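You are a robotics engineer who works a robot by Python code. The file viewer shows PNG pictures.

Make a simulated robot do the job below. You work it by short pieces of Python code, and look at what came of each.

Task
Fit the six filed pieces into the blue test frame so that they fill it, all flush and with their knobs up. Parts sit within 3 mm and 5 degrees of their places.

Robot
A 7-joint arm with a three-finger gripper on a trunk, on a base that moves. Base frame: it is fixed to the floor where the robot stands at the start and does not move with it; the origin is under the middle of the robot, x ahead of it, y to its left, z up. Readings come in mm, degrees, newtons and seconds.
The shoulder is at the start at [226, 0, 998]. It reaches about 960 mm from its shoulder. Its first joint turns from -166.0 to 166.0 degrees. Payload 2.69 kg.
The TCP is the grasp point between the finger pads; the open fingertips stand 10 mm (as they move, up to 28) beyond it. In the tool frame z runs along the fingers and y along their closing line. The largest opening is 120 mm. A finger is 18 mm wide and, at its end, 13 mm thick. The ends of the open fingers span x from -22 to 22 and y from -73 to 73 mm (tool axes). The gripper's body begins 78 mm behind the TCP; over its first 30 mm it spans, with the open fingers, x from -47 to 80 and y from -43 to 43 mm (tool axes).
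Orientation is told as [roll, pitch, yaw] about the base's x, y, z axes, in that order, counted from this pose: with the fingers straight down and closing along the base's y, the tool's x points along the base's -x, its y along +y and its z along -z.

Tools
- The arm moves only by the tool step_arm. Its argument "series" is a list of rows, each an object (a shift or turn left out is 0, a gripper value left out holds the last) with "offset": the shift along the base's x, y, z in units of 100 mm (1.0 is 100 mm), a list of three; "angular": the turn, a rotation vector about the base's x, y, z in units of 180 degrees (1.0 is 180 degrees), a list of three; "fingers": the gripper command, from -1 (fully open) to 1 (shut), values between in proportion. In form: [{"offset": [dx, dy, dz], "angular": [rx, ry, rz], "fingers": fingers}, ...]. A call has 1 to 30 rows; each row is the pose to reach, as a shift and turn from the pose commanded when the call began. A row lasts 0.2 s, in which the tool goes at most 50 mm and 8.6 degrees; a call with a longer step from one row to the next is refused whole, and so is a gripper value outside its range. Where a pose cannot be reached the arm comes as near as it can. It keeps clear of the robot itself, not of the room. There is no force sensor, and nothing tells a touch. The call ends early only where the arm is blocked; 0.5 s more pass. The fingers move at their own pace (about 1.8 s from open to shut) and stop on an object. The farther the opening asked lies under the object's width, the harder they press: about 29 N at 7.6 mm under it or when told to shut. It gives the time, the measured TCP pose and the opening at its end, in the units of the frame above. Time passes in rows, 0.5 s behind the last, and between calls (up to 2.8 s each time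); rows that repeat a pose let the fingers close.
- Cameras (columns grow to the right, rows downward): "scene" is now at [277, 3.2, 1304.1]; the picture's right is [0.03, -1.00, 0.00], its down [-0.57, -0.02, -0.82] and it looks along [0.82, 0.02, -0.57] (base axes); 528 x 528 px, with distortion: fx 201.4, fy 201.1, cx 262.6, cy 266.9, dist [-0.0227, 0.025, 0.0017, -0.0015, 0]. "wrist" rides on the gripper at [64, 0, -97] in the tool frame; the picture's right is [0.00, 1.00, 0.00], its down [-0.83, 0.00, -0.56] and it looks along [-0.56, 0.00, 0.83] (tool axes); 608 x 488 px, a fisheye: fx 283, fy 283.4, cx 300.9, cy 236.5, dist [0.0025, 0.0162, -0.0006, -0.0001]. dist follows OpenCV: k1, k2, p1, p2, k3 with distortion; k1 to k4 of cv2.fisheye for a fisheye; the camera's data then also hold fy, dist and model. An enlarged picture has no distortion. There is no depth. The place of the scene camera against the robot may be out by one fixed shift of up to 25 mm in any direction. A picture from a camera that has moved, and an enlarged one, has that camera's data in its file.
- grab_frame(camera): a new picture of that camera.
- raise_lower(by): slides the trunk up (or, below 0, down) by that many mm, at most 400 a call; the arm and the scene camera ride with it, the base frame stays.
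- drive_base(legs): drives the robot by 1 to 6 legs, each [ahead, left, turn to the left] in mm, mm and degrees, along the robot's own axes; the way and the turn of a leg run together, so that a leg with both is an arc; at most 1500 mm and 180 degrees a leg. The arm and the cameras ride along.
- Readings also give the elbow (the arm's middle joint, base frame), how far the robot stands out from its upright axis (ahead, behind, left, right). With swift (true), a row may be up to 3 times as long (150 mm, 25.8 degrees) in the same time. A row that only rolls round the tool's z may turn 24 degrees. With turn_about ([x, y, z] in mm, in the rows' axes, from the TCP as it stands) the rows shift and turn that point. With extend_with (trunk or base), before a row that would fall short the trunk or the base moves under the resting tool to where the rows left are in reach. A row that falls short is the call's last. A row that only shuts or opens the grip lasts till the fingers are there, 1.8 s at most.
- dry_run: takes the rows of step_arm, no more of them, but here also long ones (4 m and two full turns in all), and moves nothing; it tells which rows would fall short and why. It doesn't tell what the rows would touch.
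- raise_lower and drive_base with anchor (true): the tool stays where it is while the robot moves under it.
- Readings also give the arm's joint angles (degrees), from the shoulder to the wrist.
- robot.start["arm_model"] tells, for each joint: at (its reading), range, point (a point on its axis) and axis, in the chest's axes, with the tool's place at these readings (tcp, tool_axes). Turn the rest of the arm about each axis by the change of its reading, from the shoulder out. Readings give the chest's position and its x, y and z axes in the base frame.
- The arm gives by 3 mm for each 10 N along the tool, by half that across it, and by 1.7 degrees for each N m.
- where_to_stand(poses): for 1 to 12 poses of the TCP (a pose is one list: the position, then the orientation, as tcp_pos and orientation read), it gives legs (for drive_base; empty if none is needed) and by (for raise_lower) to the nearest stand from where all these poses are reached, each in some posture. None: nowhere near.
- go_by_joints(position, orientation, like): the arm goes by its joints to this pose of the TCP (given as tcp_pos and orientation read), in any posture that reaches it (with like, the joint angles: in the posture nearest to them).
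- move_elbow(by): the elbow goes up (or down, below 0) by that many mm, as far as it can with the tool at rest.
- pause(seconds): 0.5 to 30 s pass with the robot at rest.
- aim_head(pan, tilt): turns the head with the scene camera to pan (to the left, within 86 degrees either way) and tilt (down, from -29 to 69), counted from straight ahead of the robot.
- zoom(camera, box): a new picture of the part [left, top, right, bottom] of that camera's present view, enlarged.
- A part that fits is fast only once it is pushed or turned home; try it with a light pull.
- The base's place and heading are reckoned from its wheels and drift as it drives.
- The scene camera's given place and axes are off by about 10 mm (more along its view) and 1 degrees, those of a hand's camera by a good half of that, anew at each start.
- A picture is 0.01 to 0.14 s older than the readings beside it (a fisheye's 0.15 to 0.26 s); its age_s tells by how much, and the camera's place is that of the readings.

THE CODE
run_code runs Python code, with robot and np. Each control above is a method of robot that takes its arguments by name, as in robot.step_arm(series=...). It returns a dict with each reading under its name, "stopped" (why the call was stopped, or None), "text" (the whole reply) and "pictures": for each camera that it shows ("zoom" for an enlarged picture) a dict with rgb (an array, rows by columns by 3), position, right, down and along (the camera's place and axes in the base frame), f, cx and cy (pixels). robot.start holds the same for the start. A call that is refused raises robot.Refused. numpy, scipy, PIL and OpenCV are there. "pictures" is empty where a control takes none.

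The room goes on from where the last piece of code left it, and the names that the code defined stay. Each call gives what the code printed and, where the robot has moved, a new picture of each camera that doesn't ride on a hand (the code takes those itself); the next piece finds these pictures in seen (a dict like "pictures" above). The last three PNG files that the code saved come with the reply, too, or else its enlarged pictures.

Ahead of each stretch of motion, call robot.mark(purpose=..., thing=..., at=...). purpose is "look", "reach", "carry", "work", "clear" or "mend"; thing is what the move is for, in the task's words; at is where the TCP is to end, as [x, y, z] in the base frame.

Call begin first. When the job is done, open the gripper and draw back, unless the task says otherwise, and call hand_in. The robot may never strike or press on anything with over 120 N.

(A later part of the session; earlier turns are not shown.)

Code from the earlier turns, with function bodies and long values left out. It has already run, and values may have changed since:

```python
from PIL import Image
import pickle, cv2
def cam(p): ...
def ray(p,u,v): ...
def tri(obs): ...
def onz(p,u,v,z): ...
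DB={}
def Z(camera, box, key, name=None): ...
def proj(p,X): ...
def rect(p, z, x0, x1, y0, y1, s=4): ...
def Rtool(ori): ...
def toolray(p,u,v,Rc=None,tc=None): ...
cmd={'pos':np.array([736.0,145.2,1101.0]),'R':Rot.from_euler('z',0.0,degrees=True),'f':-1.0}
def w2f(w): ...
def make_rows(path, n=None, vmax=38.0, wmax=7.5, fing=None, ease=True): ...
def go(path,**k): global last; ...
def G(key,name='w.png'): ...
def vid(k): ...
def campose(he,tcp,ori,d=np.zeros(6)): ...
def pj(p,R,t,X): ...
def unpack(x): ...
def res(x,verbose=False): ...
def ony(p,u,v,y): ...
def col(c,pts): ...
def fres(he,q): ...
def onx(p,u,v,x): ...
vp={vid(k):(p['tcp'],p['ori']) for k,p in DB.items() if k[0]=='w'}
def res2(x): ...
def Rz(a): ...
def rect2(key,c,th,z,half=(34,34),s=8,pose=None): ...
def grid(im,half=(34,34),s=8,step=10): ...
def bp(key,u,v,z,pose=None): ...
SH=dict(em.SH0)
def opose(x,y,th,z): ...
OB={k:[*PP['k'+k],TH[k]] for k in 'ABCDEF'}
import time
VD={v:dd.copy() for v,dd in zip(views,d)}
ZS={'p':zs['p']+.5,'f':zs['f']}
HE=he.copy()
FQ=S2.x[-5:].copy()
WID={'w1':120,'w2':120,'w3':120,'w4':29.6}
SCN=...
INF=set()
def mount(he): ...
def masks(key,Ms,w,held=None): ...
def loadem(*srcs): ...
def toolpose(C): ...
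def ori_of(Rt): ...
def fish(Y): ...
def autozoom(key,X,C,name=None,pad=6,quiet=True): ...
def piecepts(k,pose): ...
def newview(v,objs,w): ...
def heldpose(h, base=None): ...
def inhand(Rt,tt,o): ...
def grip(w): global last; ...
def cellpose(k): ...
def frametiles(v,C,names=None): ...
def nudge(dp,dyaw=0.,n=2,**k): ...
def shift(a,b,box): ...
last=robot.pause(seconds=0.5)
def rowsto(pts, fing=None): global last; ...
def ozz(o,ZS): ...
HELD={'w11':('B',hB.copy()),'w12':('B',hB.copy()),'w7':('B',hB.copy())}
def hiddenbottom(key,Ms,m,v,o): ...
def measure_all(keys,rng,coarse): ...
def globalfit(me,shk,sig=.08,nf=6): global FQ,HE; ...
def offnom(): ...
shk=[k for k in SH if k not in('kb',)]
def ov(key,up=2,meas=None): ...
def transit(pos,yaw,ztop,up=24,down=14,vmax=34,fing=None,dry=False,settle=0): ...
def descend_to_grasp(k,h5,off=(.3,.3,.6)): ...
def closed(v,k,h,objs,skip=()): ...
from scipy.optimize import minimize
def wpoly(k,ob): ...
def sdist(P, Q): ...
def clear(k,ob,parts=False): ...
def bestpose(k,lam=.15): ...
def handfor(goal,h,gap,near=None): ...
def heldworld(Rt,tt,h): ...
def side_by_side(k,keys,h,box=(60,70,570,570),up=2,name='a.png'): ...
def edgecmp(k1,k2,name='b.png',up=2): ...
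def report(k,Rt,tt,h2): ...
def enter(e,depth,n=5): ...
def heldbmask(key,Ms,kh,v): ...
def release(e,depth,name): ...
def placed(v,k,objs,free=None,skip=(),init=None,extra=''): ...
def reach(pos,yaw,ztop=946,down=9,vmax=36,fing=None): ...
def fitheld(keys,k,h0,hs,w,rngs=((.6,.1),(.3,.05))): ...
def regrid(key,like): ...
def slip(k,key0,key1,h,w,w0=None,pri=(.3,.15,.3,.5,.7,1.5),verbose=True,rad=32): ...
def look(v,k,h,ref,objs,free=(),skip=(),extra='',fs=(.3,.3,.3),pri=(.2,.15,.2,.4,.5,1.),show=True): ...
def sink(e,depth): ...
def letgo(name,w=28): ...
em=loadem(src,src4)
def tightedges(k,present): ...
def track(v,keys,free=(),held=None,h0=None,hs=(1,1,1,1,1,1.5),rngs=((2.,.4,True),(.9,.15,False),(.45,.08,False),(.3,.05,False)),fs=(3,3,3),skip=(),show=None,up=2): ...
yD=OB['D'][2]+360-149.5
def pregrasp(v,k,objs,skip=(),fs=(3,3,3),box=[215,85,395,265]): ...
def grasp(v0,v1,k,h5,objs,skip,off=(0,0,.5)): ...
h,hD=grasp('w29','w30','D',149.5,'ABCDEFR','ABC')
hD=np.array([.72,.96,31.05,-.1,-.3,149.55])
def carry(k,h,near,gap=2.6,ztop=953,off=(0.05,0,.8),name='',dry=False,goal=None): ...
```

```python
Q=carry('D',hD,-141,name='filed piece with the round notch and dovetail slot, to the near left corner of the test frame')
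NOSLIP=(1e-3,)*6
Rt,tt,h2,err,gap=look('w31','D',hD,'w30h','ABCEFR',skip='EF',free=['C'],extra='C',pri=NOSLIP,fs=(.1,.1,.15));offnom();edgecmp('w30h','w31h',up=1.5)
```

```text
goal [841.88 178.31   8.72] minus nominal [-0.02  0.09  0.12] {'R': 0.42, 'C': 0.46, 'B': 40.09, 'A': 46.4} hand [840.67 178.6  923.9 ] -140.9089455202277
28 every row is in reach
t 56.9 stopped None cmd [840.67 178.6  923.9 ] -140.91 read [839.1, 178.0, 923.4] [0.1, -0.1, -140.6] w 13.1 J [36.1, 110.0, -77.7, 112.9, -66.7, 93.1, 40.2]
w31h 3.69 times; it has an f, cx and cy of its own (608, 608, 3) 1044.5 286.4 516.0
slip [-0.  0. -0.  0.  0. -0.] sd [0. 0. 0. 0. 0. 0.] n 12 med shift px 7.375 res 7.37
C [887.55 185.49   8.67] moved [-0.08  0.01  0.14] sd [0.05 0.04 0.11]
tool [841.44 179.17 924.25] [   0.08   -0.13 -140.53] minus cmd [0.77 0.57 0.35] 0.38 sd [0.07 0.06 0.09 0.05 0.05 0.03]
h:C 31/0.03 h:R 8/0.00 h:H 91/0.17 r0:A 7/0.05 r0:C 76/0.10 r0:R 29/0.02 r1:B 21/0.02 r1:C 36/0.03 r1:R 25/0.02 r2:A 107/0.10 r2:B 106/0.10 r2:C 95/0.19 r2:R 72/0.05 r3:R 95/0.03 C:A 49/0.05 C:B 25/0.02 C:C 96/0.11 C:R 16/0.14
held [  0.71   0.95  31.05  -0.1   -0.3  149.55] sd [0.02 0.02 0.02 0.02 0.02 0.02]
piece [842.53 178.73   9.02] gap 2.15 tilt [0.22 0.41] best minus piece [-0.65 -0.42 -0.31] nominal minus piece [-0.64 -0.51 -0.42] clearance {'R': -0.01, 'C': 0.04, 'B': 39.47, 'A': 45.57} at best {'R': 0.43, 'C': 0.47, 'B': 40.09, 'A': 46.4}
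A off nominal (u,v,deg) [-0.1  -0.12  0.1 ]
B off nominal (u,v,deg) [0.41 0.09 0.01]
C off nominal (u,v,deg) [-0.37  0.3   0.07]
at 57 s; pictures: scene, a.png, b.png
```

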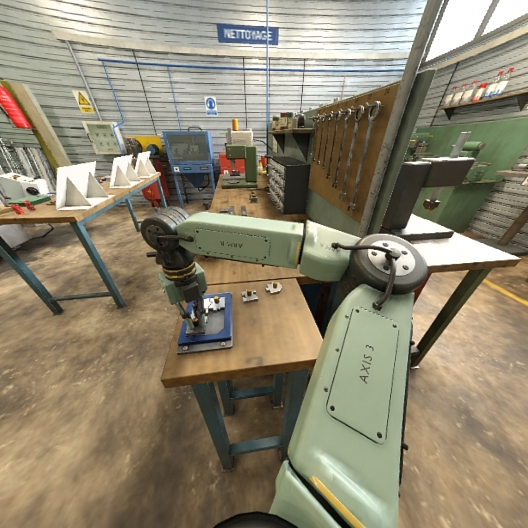

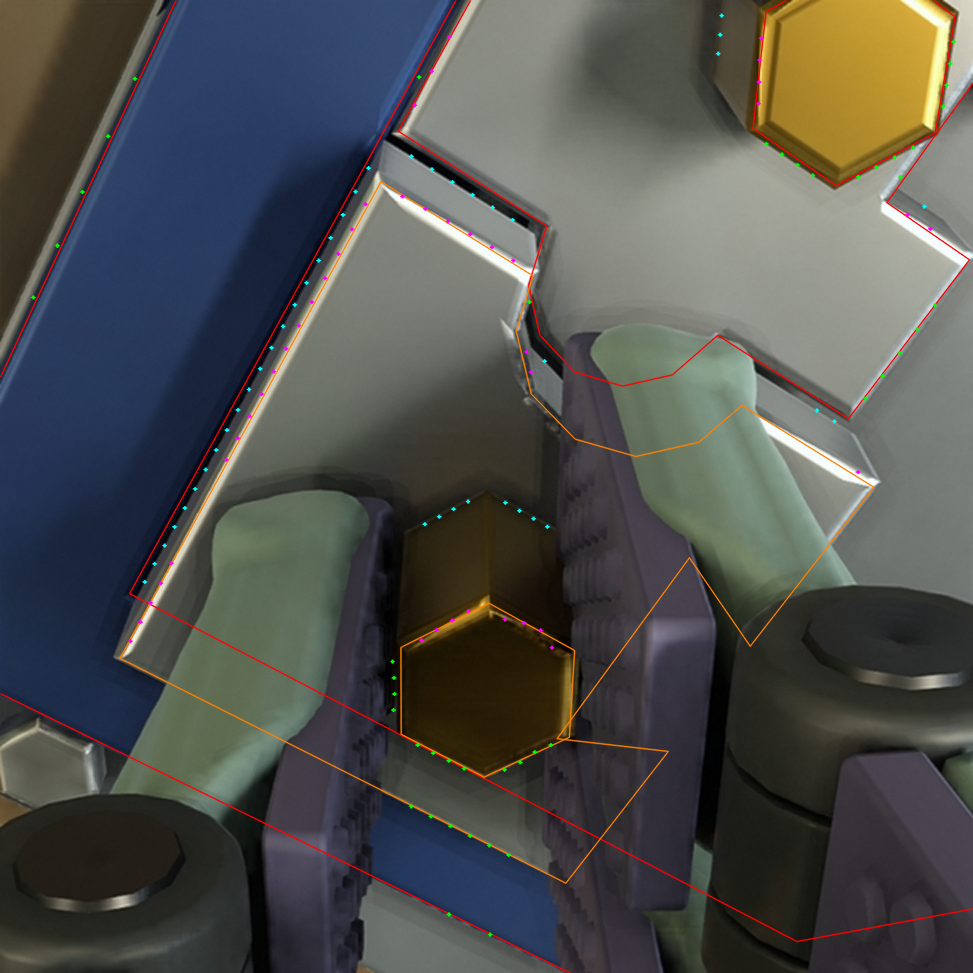

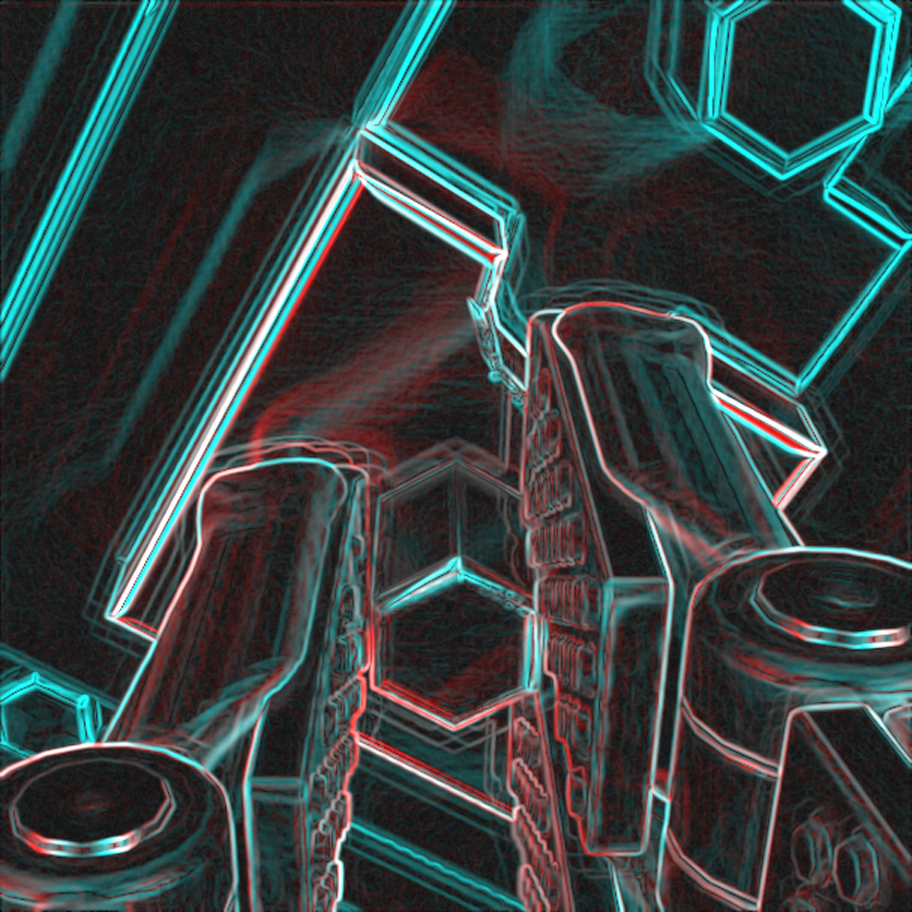

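```python
def enter(e,depth,gap):
    pts=[(e[0],e[1],-gap*.25,e[2]),(e[0],e[1],-gap*.7,e[2]),(e[0],e[1],-(gap*.7+depth)/2,e[2]),(e[0],e[1],-depth,e[2])]
    rowsto(pts+[pts[-1]]*2)
enter([-.45,-.4,-.25],3.9,2.15)
Rt,tt,h2,err,gap=look('w32','D',hD,'w31h','ABCEFR',skip='EF',extra='C');edgecmp('w31h','w32h',up=1.5)
```

```text
t 58.2 stopped None cmd [840.22 178.2  920.  ] -141.16 read [840.6, 179.2, 919.8] [0.0, -0.2, -141.0] w 13.1 J [36.0, 109.9, -78.2, 113.1, -67.0, 92.7, 40.9]
w32h 3.69 times; it has an f, cx and cy of its own (608, 608, 3) 1044.5 286.4 516.0
slip [ 0.    0.    0.02 -0.02  0.03 -0.  ] sd [0.03 0.03 0.09 0.13 0.07 0.09] n 29 med shift px 0.0 res 0.02
tool [840.26 178.92 919.96] [   0.07   -0.14 -141.03] minus cmd [ 0.04  0.72 -0.04] 0.13 sd [0.04 0.05 0.08 0.05 0.04 0.03]
h:C 32/0.04 h:R 8/0.00 h:H 70/0.12 r0:C 69/0.07 r0:R 29/0.04 r1:B 16/0.04 r1:C 30/0.04 r1:R 24/0.01 r2:R 68/0.04 r3:R 96/0.03 C:A 40/0.05 C:B 23/0.03 C:C 102/0.15 C:R 14/0.10
held [  0.71   0.96  31.06  -0.12  -0.27 149.54] sd [0.02 0.02 0.02 0.02 0.02 0.02]
piece [841.35 178.47   8.51] gap -2.16 tilt [0.2 0.4] best minus piece [ 0.53 -0.16  0.2 ] nominal minus piece [ 0.55 -0.25  0.09] clearance {'R': 0.02, 'C': 0.75, 'B': 40.69, 'A': 46.83} at best {'R': 0.43, 'C': 0.47, 'B': 40.09, 'A': 46.4}
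at 58 s; pictures: scene, a.png, b.png
```

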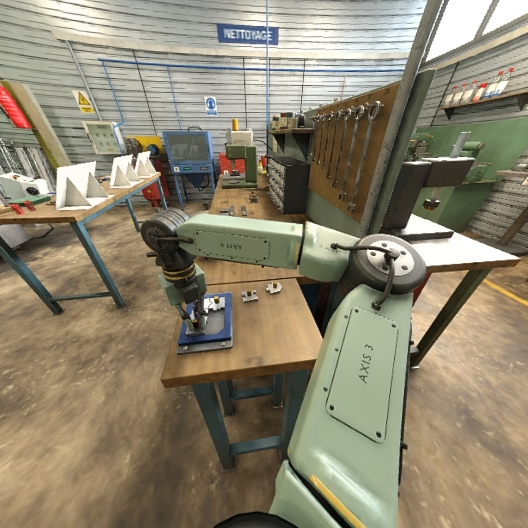

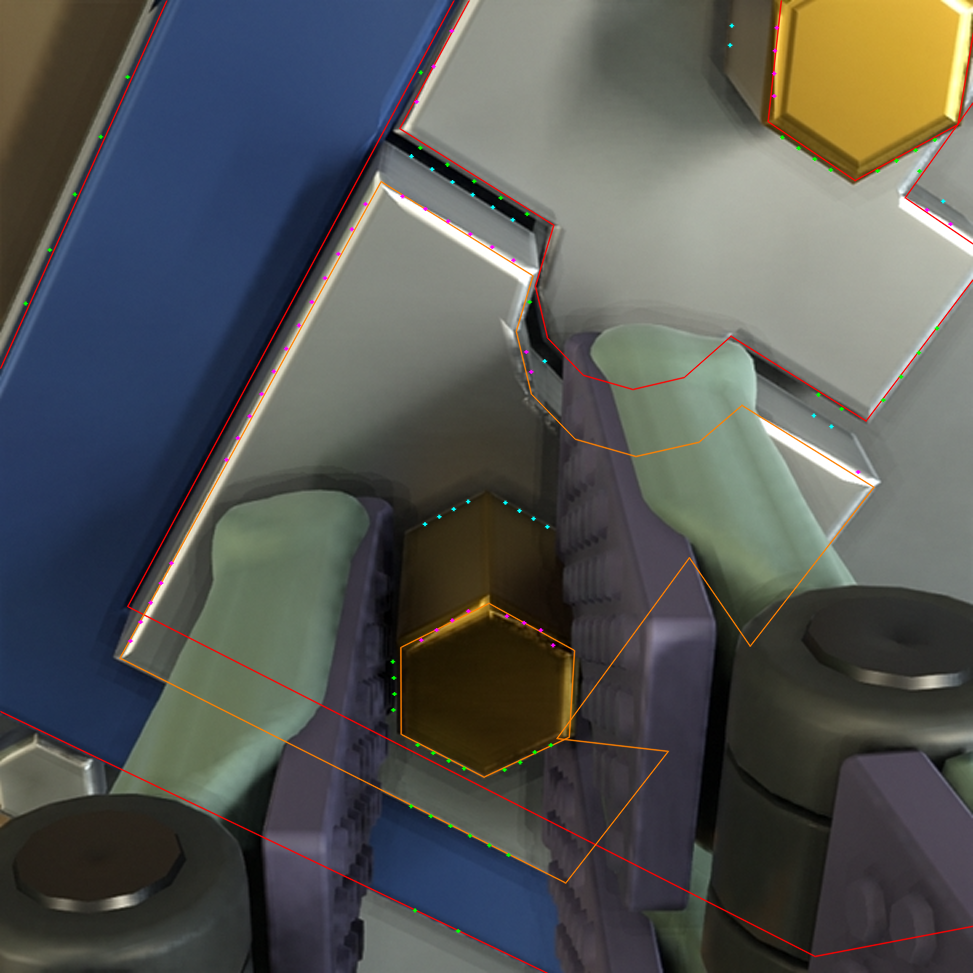

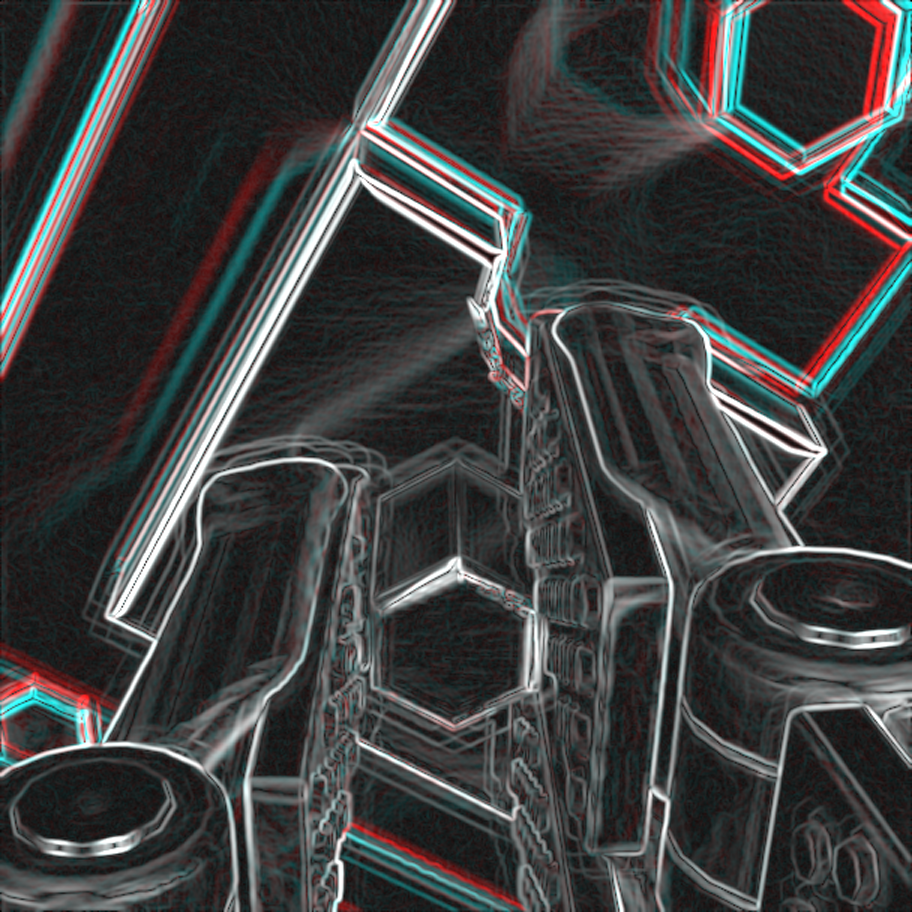

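```python
def sink(e,depth):
    pts=[(e[0]*a,e[1]*a,-depth*f,e[2]*a) for a,f in((.7,.2),(1,.5),(1,.8),(1,1),(1,1),(1,1))];rowsto(pts)
def uv(k,w_): return np.r_[(Rz(OB['R'][2]-90).T@np.r_[np.array(w_[:2])-cellpose(k)[:2],0])[:2],(w_[2]-OB['R'][2]+180)%360-180]
sink([.6,0.05,0.05],9.7)
Rt,tt,h2,err,gap=look('w33','D',hD,'w31h','ABCEFR',skip='EF',extra='C',free=['C'],fs=(.3,.3,.3));offnom();print('D now',uv('D',heldworld(Rt,tt,h2)[0]))
```

```text
t 59.5 stopped None cmd [840.82 178.25 910.3 ] -141.11 read [841.1, 178.7, 909.6] [0.0, -0.2, -141.0] w 13.1 J [36.0, 109.2, -79.2, 113.7, -68.0, 91.8, 41.0]
w33h 3.69 times; it has an f, cx and cy of its own (608, 608, 3) 1044.5 286.4 516.0
slip [-0.01  0.03  0.07 -0.1   0.18 -0.02] sd [0.03 0.03 0.09 0.13 0.07 0.09] n 30 med shift px 0.25 res 0.08
C [887.64 185.4    8.95] moved [ 0.09 -0.1   0.28] sd [0.08 0.06 0.14]
tool [841.32 178.55 909.92] [   0.05   -0.17 -141.03] minus cmd [ 0.51  0.3  -0.38] 0.08 sd [0.09 0.07 0.13 0.06 0.08 0.03]
h:C 20/0.02 h:R 5/0.03 h:H 61/0.11 r0:C 66/0.04 r0:R 25/0.03 r1:B 18/0.03 r1:C 30/0.02 r1:R 23/0.02 r2:R 70/0.04 r3:R 99/0.04 C:A 41/0.04 C:B 23/0.05 C:C 94/0.08 C:R 13/0.14
held [  0.7    0.99  31.12  -0.2   -0.12 149.53] sd [0.02 0.02 0.02 0.02 0.02 0.02]
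piece [842.43 178.06   8.5 ] gap -12.25 tilt [0.07 0.38] best minus piece [-0.47  0.16  0.17] nominal minus piece [-0.53  0.16  0.1 ] clearance {'R': 0.76, 'C': 0.16, 'B': 39.55, 'A': 45.82} at best {'R': 0.54, 'C': 0.58, 'B': 40.0, 'A': 46.33}
A off nominal (u,v,deg) [-0.1  -0.12  0.1 ]
B off nominal (u,v,deg) [0.41 0.09 0.01]
C off nominal (u,v,deg) [-0.26  0.37  0.35]
D now [ 0.24  0.5  -0.1 ]
at 60 s; pictures: scene, a.png
```

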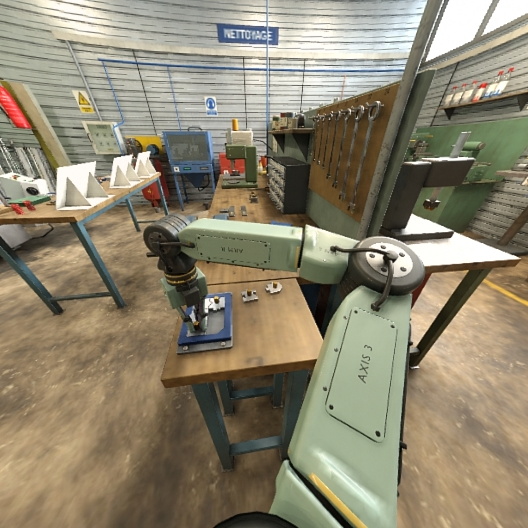

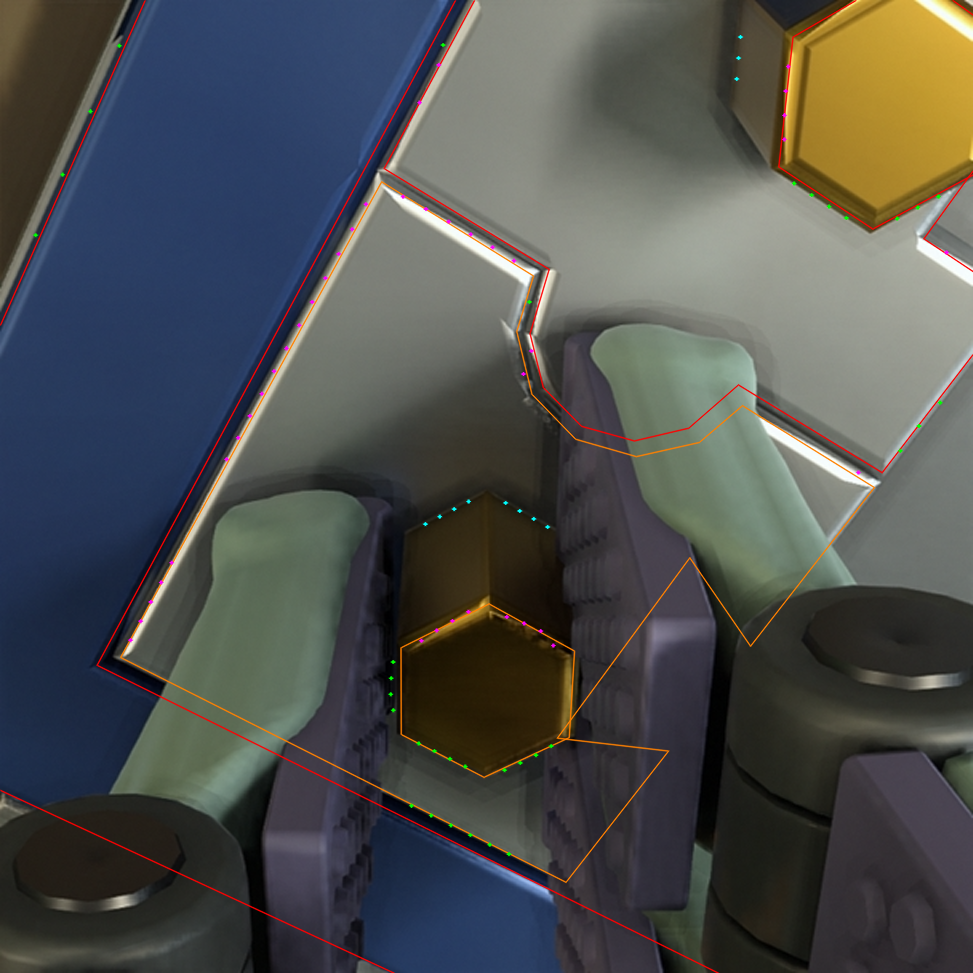

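```python
rowsto([(-.15,.35,.1,0)]*3)
Rt,tt,h2,err,gap=look('w34','D',hD,'w31h','ABCEFR',skip='EF',extra='C',show=False);print('D now',uv('D',heldworld(Rt,tt,h2)[0]))
```

```text
t 60.2 stopped None cmd [840.67 178.6  910.4 ] -141.11 read [841.1, 178.8, 909.9] [0.0, -0.2, -141.0] w 13.1 J [36.0, 109.3, -79.2, 113.6, -67.9, 91.9, 40.9]
w34h 3.69 times; it has an f, cx and cy of its own (608, 608, 3) 1044.5 286.4 516.0
slip [-0.    0.04  0.01 -0.14  0.15  0.02] sd [0.03 0.03 0.09 0.13 0.07 0.09] n 30 med shift px 0.25 res 0.03
tool [841.32 178.61 910.27] [   0.08   -0.19 -141.02] minus cmd [ 0.66  0.01 -0.13] 0.09 sd [0.03 0.04 0.09 0.04 0.05 0.03]
h:C 20/0.03 h:R 5/0.03 h:H 61/0.11 r0:C 66/0.04 r0:R 25/0.03 r1:B 18/0.04 r1:C 30/0.02 r1:R 23/0.02 r2:R 71/0.04 r3:R 98/0.04 C:A 42/0.07 C:B 23/0.04 C:C 94/0.09 C:R 13/0.14
held [  0.71   0.99  31.06  -0.24  -0.15 149.57] sd [0.02 0.02 0.02 0.02 0.02 0.02]
piece [842.44 178.1    8.55] gap -11.85 tilt [0.07 0.46] best minus piece [-0.48  0.13  0.12] nominal minus piece [-0.54  0.12  0.05] clearance {'R': 0.74, 'C': 0.21, 'B': 39.53, 'A': 45.82} at best {'R': 0.54, 'C': 0.58, 'B': 40.0, 'A': 46.33}
D now [ 0.2   0.52 -0.05]
at 60 s; pictures: scene, 309_zoom.png, 310_zoom.png, 311_zoom.png
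```

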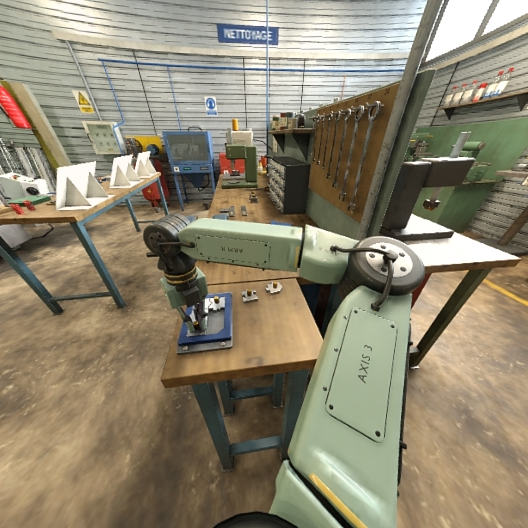

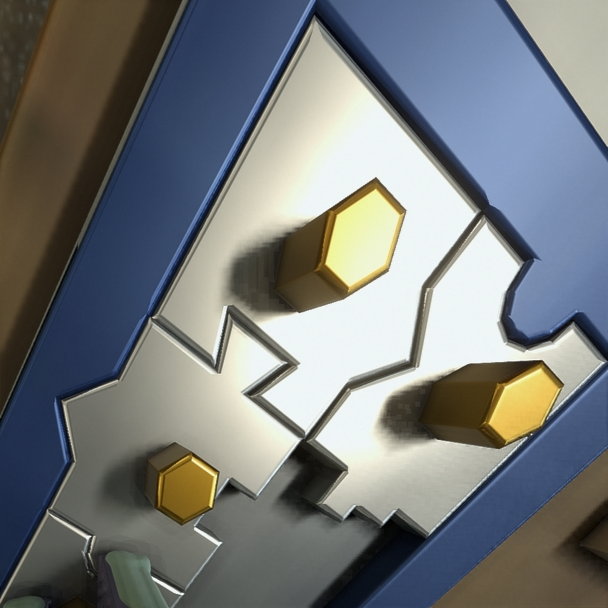

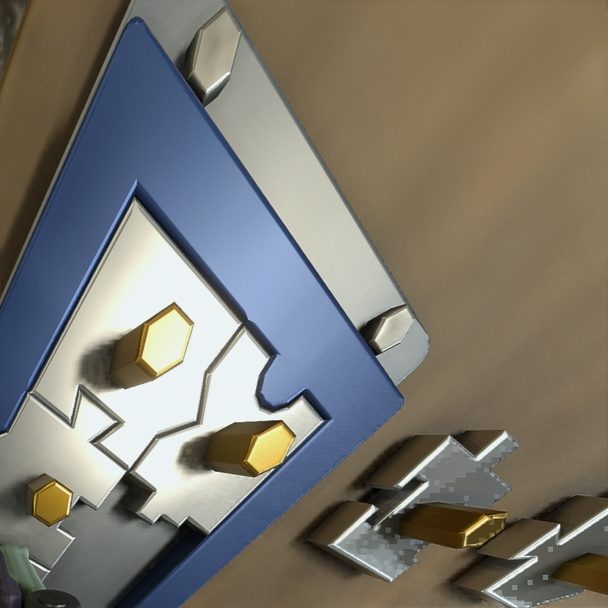

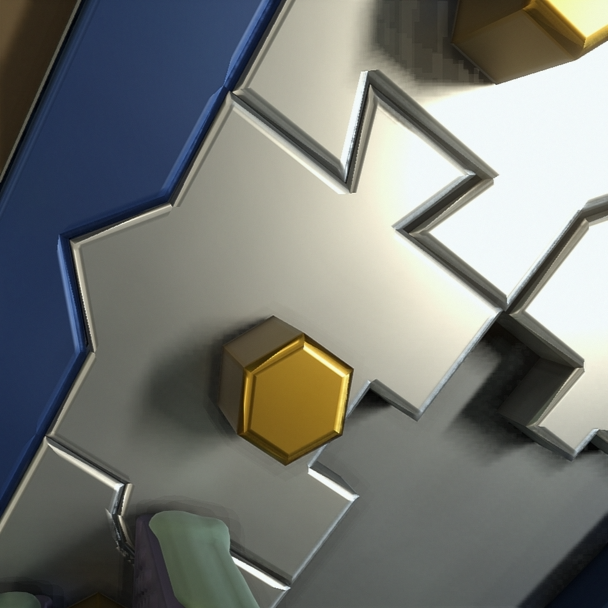

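```python
letgo('filed piece with the round notch and dovetail slot')
Rt,tt=placed('w35','D','ABCDEFR',skip='EF',free=['A','B','C','D'],extra='BC',init=[842.44,178.1,8.55])
for k in 'FE':
    g=bestpose(k);print(k,uv(k,g),clear(k,g,True))
```

```text
t 61.8 stopped None cmd [840.67 178.6  937.4 ] -141.11 read [840.2, 178.3, 939.4] [0.0, -0.2, -141.0] w 27.7 J [36.0, 111.1, -76.5, 111.7, -65.3, 94.1, 40.2]
w35h 3.89 times; it has an f, cx and cy of its own (608, 608, 3) 1099.9 285.2 613.8
A [932.68 192.16   9.09] moved [0.08 0.12 0.38] sd [0.08 0.06 0.3 ]
B [939.74 146.37   8.82] moved [-0.01  0.23  0.21] sd [0.07 0.07 0.17]
C [887.63 185.46   9.02] moved [-0.01  0.06  0.07] sd [0.09 0.05 0.14]
D [842.43 178.22   8.94] moved [-0.01  0.12  0.39] sd [0.08 0.07 0.22]
tool [841.24 178.48 936.48] [   0.08   -0.2  -141.09] minus cmd [ 0.57 -0.12 -0.92] 0.02 sd [0.13 0.08 0.1  0.06 0.07 0.03]
h:C 57/0.07 h:D 79/0.08 h:R 24/0.07 r0:C 79/0.08 r0:D 79/0.07 r0:R 43/0.07 r1:B 19/0.04 r1:C 39/0.08 r1:D 43/0.06 r1:R 26/0.03 r2:A 110/0.11 r2:B 102/0.03 r2:C 105/0.13 r2:D 13/0.00 r2:R 70/0.12 r3:R 92/0.07 B:A 67/0.08 B:B 111/0.06 B:C 11/0.14 B:R 42/0.02 C:A 43/0.08 C:B 23/0.02 C:C 107/0.09 C:D 12/0.12 C:R 16/0.23
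A off nominal (u,v,deg) [-0.21 -0.03  0.48]
B off nominal (u,v,deg) [0.19 0.12 0.22]
C off nominal (u,v,deg) [-0.32  0.37  0.42]
D off nominal (u,v,deg) [0.08 0.52 0.34]
F [ 0.06  0.12 -0.33] {'R': 0.37, 'D': 0.61, 'C': 0.31, 'B': 0.37, 'A': 0.95}
E [0.07 0.62 0.13] {'R': 0.47, 'D': 0.5, 'C': 0.94, 'B': 27.56, 'A': 39.42}
at 62 s; pictures: scene, a.png
```

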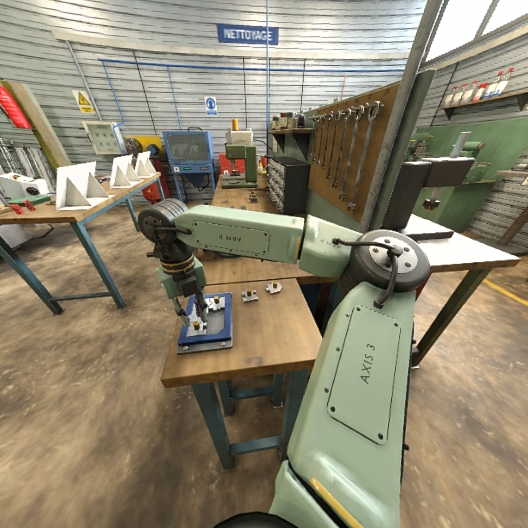

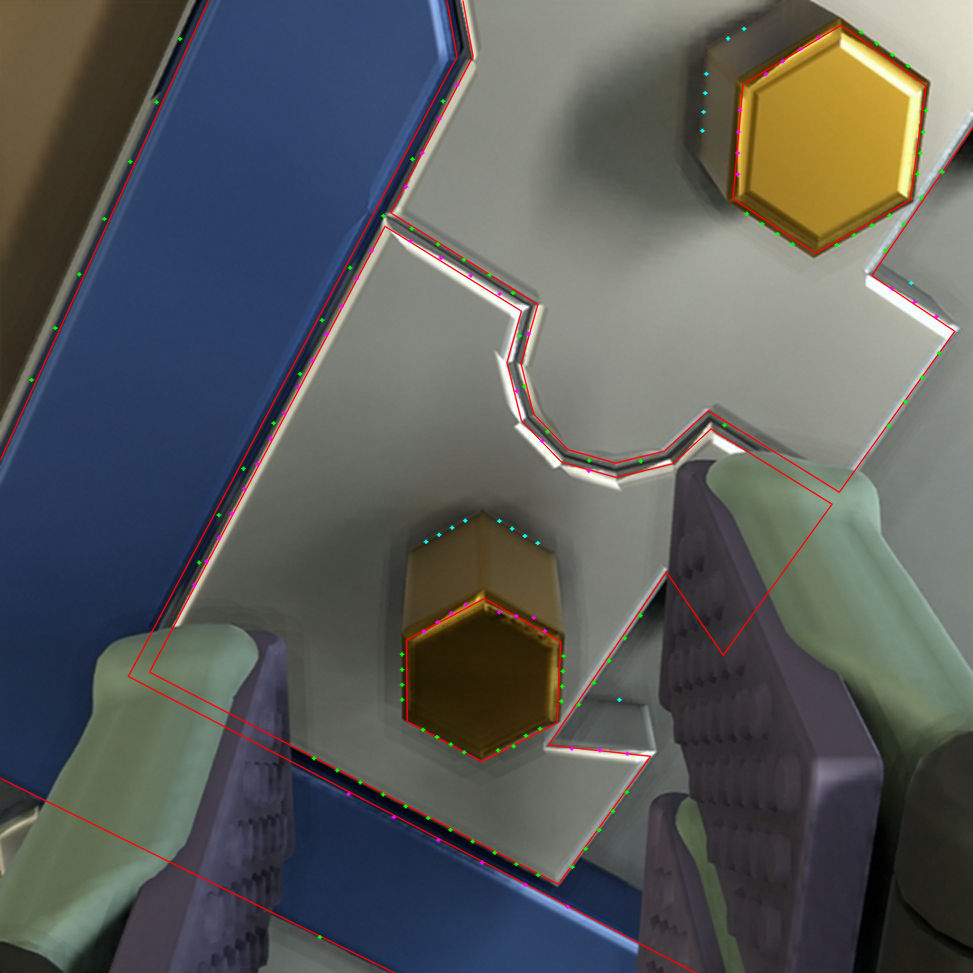

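```python
OB['A2']=[932.06,191.84,8.61];OB['C2']=[887.6,185.48,8.6]
for v in SCN:
    n=int(v[1:])
    if 20<=n<=25: SCN[v]=[('A2' if o=='A' else o) for o in SCN[v]]
    if 27<=n<=32: SCN[v]=[('C2' if o=='C' else o) for o in SCN[v]]
INFALL=lambda o: o in INF or o in('A2','C2')
def ozz(o,ZS): return ZS['f'] if o=='R' else (ZS['i'] if INFALL(o) else ZS['p'])
def measure_all(keys,rng,coarse):
    me={};keep=set(INF);INF.update({'A2','C2'})
    try:
        for key in keys:
            v=vid(key);C=campose(HE,*vp[v],VD[v]);Ms={o:em.rel(C,opose(*OB[o],ozz(o,ZS))) for o in SCN[v]}
            hd=None if v not in HELD else (HELD[v][0],em.rel(mount(HE),heldpose(HELD[v][1])))
            m,km,_=masks(key,Ms,WID[v],hd);pres=[o[0] for o in SCN[v] if o in INF]+([hd[0]] if hd else [])
            for o in SCN[v]:
                if o!='R' and DB[key]['f']<600: continue
                a=em.measure(DB[key],o[0],Ms[o],SH,m,km,rng,coarse=coarse,bmask=hiddenbottom(key,Ms,m,v,o) if (o=='R' or o in INF) else None,tight=tightedges(o[0],pres) if o in INF else ())
                if len(a)>=12: me[(key,o)]=a
    finally:
        INF.clear();INF.update(keep)
    return me
KEYS=['w2f','w2B','w2A','w2D','w2EF','w3B','w3A','w3C','w3D','w3E','w3f','w4B','w4f','w4F','w5B','w5f','w13h','w13r0','w13r1','w13r2','w13r3','w13D','w14h','w14D','w14F','w20h','w20r0','w20r1','w20r2','w20r3','w20B','w21h','w21D','w21E','w27h','w27r0','w27r1','w27r2','w27r3','w27B','w28h','w28f','w28E','w28F','w31r0','w31r1','w31r2','w31r3','w31C','w35h','w35r0','w35r1','w35r2','w35r3','w35B','w35C']
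pickle.dump((OB,SH,ZS,HE,VD,FQ),open('state1.pkl','wb'))
t0=time.time()
me=measure_all(KEYS,.35,False);print(time.time()-t0,len(me));pr=globalfit(me,shk,.05,nf=4)
print(time.time()-t0);print(HE,FQ,ZS);print({k:round(float(v),2) for k,v in SH.items()});print({k:np.round(v,2).tolist() for k,v in OB.items()});offnom()
```

```text
36.76557421684265 103
n 7906 med abs 0.07977913982080564 cost 374.86546339233
65.74957489967346
[-5.06 -1.45  3.49  0.31 -0.14 -0.22] [12.97  2.1   3.59  4.17  1.63] {'p': np.float64(870.936477702875), 'f': np.float64(878.6785351291464), 'i': np.float64(878.996141861407)}
{'c': 46.02, 'g': 0.55, 'gf': 0.43, 'b': 1.52, 'bf': 1.59, 'wv': 9.9, 'dv': 8.86, 'wn': 4.92, 'wt': 8.95, 'dd': 8.95, 'wr': 6.04, 'dr': 9.03, 'rr': 8.96, 'rd': 8.87, 'ws': 10.09, 'ds': 9.02, 'ds2': 4.54, 'tn': 3.5, 'th': 8.98, 't1': 4.54, 't2': 9.37, 'ch': 15.92, 'fu': 65.03, 'fv': 85.99, 'kr': 7.49, 'kh': 19.78, 'kb': 1.2, 'T': 11.98, 'TF': 11.6, 'bb': 0.68}
{'A': [932.36, 192.42, 9.15], 'B': [939.55, 146.55, 8.85], 'C': [887.25, 185.58, 8.76], 'D': [841.96, 178.33, 9.03], 'E': [1024.0, -31.08, 17.7], 'F': [983.39, 52.55, -73.86], 'B0': [819.4, 16.06, -17.2], 'R': [890.42, 162.63, 8.7], 'B1': [800.49, 38.93, -22.16], 'A1': [835.41, -75.66, -63.56], 'C1': [920.43, -44.9, -120.74], 'D1': [900.05, 36.93, -177.26], 'A2': [931.57, 192.29, 8.76], 'C2': [887.22, 185.76, 8.77]}
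A off nominal (u,v,deg) [-0.09 -0.05  0.45]
B off nominal (u,v,deg) [0.32 0.11 0.15]
C off nominal (u,v,deg) [-0.16  0.33  0.06]
D off nominal (u,v,deg) [0.15 0.49 0.33]
at 62 s; pictures: none, as the robot has not moved
```

```python
SH.update(c=46.,wv=10.,dv=9.,wn=5.,wt=9.,dd=9.,wr=6.,dr=9.,rr=9.,rd=9.,ws=10.,ds=9.,ds2=4.5,tn=3.5,th=9.,t1=4.5,t2=9.,ch=16.,kr=7.5)
me=measure_all(KEYS,.3,False);pr=globalfit(me,['g','gf','b','bf','bb','TF','kh','fu','fv'],.05,nf=5)
print(HE,FQ,ZS);print({k:round(float(v),2) for k,v in SH.items()});print({k:np.round(v,2).tolist() for k,v in OB.items()});offnom()
def clear(k,ob,parts=False):
    P=wpoly(k,ob);out={};F=wpoly('R',OB['R']);out['R']=np.r_[-sdist(P,F),sdist(F,P)]+(SH['g']-SH['gf'])
    for o in INF:
        if o!=k: Q=wpoly(o,OB[o]);out[o]=np.r_[sdist(P,Q),sdist(Q,P)]
    return {o:round(float(v.min()),2) for o,v in out.items()} if parts else np.concatenate(list(out.values()))
def bestpose(k,lam=.03):
    n=cellpose(k)
    f=lambda x: np.log(np.exp(-clear(k,n+x)/.04).sum())*.04+lam*(x[0]**2+x[1]**2+x[2]**2)
    s=minimize(f,np.zeros(3),method='Nelder-Mead',options=dict(initial_simplex=np.vstack([np.zeros(3),np.eye(3)*.2]),xatol=.005));return n+s.x
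for k in 'FE':
    g=bestpose(k);print(k,uv(k,g),clear(k,g,True))
Image.fromarray(ov('w21E',meas=me,up=1.6)).save('a.png');Image.fromarray(ov('w14F',meas=me,up=1.6)).save('b.png')
```

```text
n 7926 med abs 0.07917270398379761 cost 380.89288907276824
[-5.05 -1.43  3.49  0.31 -0.15 -0.22] [12.98  2.1   3.59  4.16  1.64] {'p': np.float64(870.8583529556031), 'f': np.float64(878.6656552848397), 'i': np.float64(878.9120165378771)}
{'c': 46.0, 'g': 0.5, 'gf': 0.42, 'b': 1.53, 'bf': 1.7, 'wv': 10.0, 'dv': 9.0, 'wn': 5.0, 'wt': 9.0, 'dd': 9.0, 'wr': 6.0, 'dr': 9.0, 'rr': 9.0, 'rd': 9.0, 'ws': 10.0, 'ds': 9.0, 'ds2': 4.5, 'tn': 3.5, 'th': 9.0, 't1': 4.5, 't2': 9.0, 'ch': 16.0, 'fu': 65.05, 'fv': 86.01, 'kr': 7.5, 'kh': 19.77, 'kb': 1.2, 'T': 11.98, 'TF': 11.63, 'bb': 0.66}
{'A': [932.41, 192.44, 9.14], 'B': [939.59, 146.54, 8.84], 'C': [887.28, 185.62, 8.82], 'D': [841.98, 178.34, 9.0], 'E': [1024.14, -31.17, 17.77], 'F': [983.47, 52.51, -73.84], 'B0': [819.4, 16.01, -17.22], 'R': [890.43, 162.63, 8.7], 'B1': [800.5, 38.91, -22.17], 'A1': [835.41, -75.79, -63.56], 'C1': [920.51, -45.0, -120.8], 'D1': [900.09, 36.9, -177.26], 'A2': [931.59, 192.31, 8.8], 'C2': [887.24, 185.78, 8.75]}
A off nominal (u,v,deg) [-0.12  0.    0.44]
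B off nominal (u,v,deg) [0.34 0.16 0.14]
C off nominal (u,v,deg) [-0.2   0.36  0.12]
D off nominal (u,v,deg) [0.14 0.48 0.3 ]
F [ 0.19  0.2  -0.12] {'R': 0.26, 'D': 0.63, 'C': 0.34, 'B': 0.29, 'A': 0.79}
E [0.1  0.61 0.22] {'R': 0.37, 'D': 0.42, 'C': 0.76, 'B': 28.05, 'A': 39.8}
at 62 s; pictures: a.png, b.png
```

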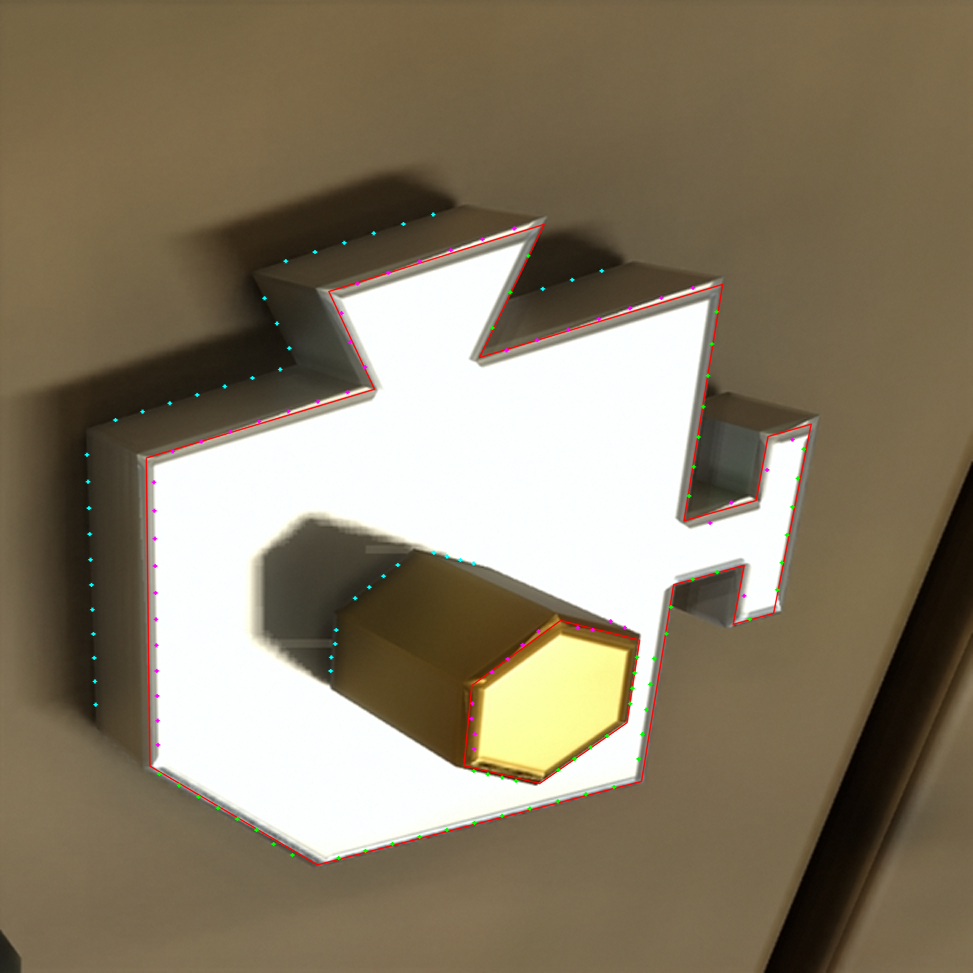

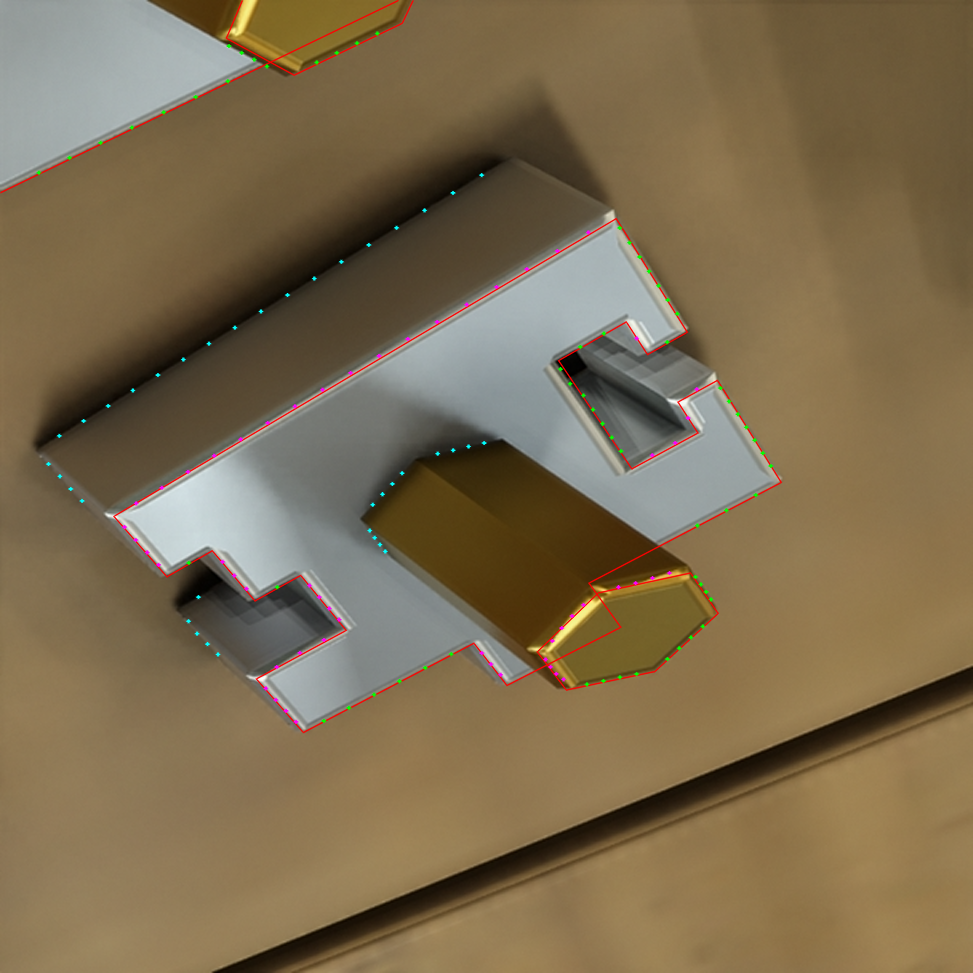

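```python
SH['t2']=9.45
yF=OB['F'][2]-30.2
robot.mark(purpose='reach',thing='filed piece with the T slot and square tab',at=[float(OB['F'][0]),float(OB['F'][1]),902.5])
reach([OB['F'][0],OB['F'][1],926],yF,ztop=945,fing=w2f(30))
Rt,tt,h=pregrasp('w36','F','ABCDEFR',skip='ABCD')
```

```text
9 every row is in reach
t 64.0 stopped None cmd [983.47  52.51 926.  ] -104.04 read [983.1, 52.7, 926.0] [0.1, -0.2, -103.9] w 30.1 J [41.4, 105.0, -80.5, 90.2, -74.9, 99.3, -24.7]
w36h 2.94 times; it has an f, cx and cy of its own (608, 608, 3) 832.6 289.0 516.5
F [983.48  52.83 -73.92] moved [ 0.01  0.33 -0.08] sd [0.21 0.21 0.21]
tool [982.34  52.19 926.96] [   0.52   -0.21 -103.91] minus cmd [-1.13 -0.32  0.96] 0.13 sd [0.22 0.21 0.29 0.14 0.1  0.1 ]
h:F 124/0.06 h:R 9/0.33 f:R 181/0.15
in tool frame [ 1.11  0.43 56.1   0.52  0.21 29.98]
at 64 s; pictures: scene, b.png
```

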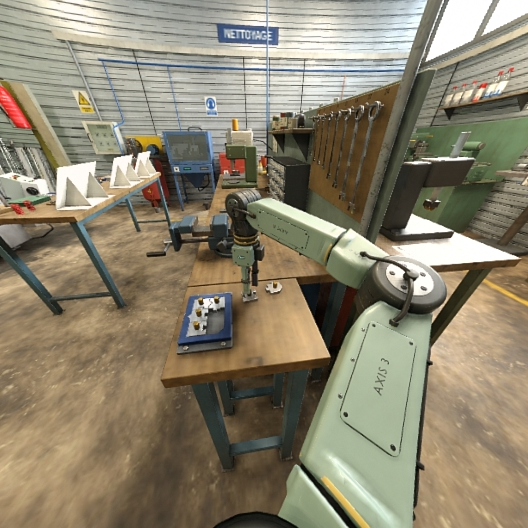

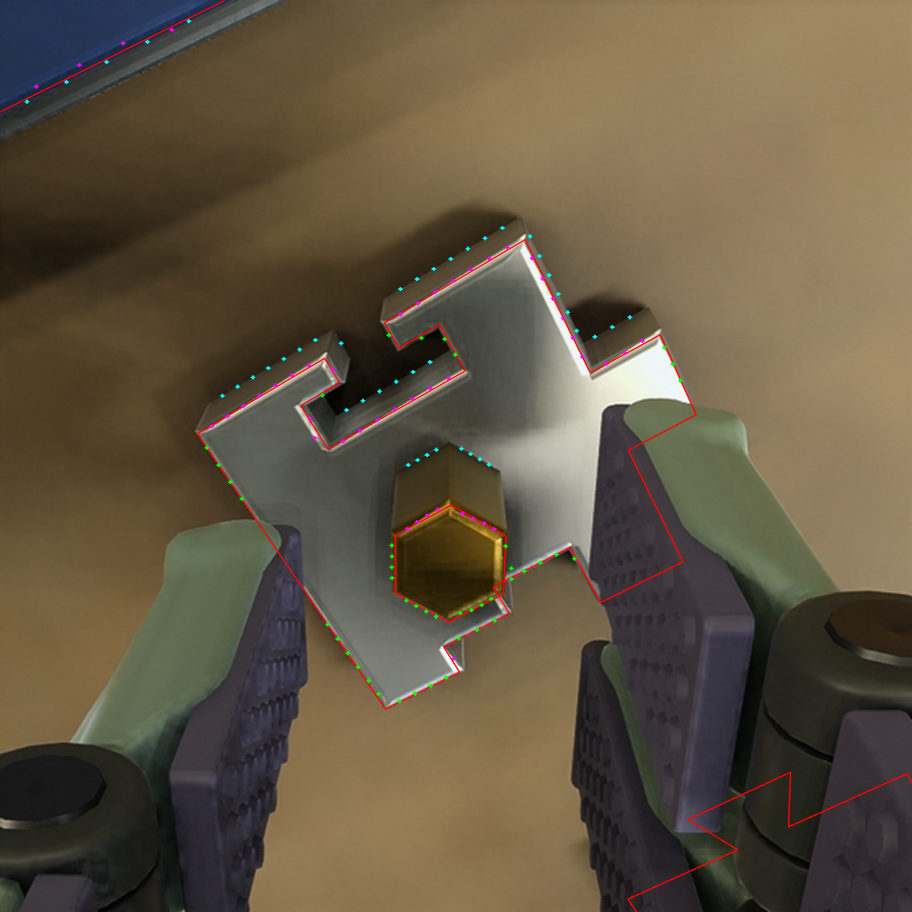

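```python
_m0=em.measure
def _meas(p,k,M,S,mask,kmask,rng,**kw):
    if k=='R' and kw.get('bmask') is not None:
        b=cv2.dilate(kw['bmask']&(1-mask),np.ones((3,3),np.uint8),iterations=max(1,int(p['f']/150*1.0)))
        a=_m0(p,k,M,S,mask|b,kmask,rng,use=(0,),**kw);c=_m0(p,k,M,S,mask,kmask,rng,use=(1,),**kw);return np.vstack([a,c])
    return _m0(p,k,M,S,mask,kmask,rng,**kw)
em.measure=_meas
OB['F']=[983.47,52.51,-73.84]
h,hF=grasp('w37','w38','F',30.2,'ABCDEFR','ABCD',off=(-.3,0,.5))
```

```text
t 64.9 stopped None cmd [982.87  52.22 901.86] -104.04 read [981.4, 52.3, 902.2] [0.2, -0.2, -104.0] w 30.1 J [41.9, 103.3, -82.1, 92.1, -76.4, 97.3, -23.9]
w37h 3.69 times; it has an f, cx and cy of its own (608, 608, 3) 1044.5 286.4 516.0
F [982.67  52.47 -73.8 ] moved [-0.8  -0.04  0.04] sd [0.51 0.26 0.16]
tool [981.54  52.85 903.67] [   0.11   -0.23 -103.97] minus cmd [-1.33  0.63  1.81] 0.07 sd [0.55 0.25 0.25 0.13 0.12 0.12]
h:F 101/0.04 f:R 137/0.31
in tool frame [ 0.03  1.13 32.81  0.11  0.23 30.18]
stopped None read [981.4, 52.2, 902.2] [0.2, -0.2, -104.0] w 12.7
65.9
w38h 3.69 times; it has an f, cx and cy of its own (608, 608, 3) 1044.5 286.4 516.0
tool [981.4  52.2 902.2] [   0.2   -0.2 -104. ] minus cmd [-1.47 -0.02  0.34] 0.04 sd [1.5 1.5 1.5 0.2 0.2 0.2]
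h:H 109/0.07
held [-0.06  0.92 31.13  0.41  0.02 30.47] sd [0.1  0.06 0.22 0.29 0.29 0.23]
piece top z 871.0701690253825 on table 870.8583529556031
flat (array([-0.14,  0.96, 31.33,  0.25,  0.19, 30.67]), np.float64(9.77), 109)
slip [ 0.14 -0.08 -2.08 -0.06 -0.1   0.42] sd [0.03 0.02 0.07 0.14 0.07 0.05] n 37 med shift px 3.5 res 0.07
by difference [ 0.17  1.05 30.74  0.04  0.12 30.59]
at 66 s; pictures: scene, a.png, b.png
```

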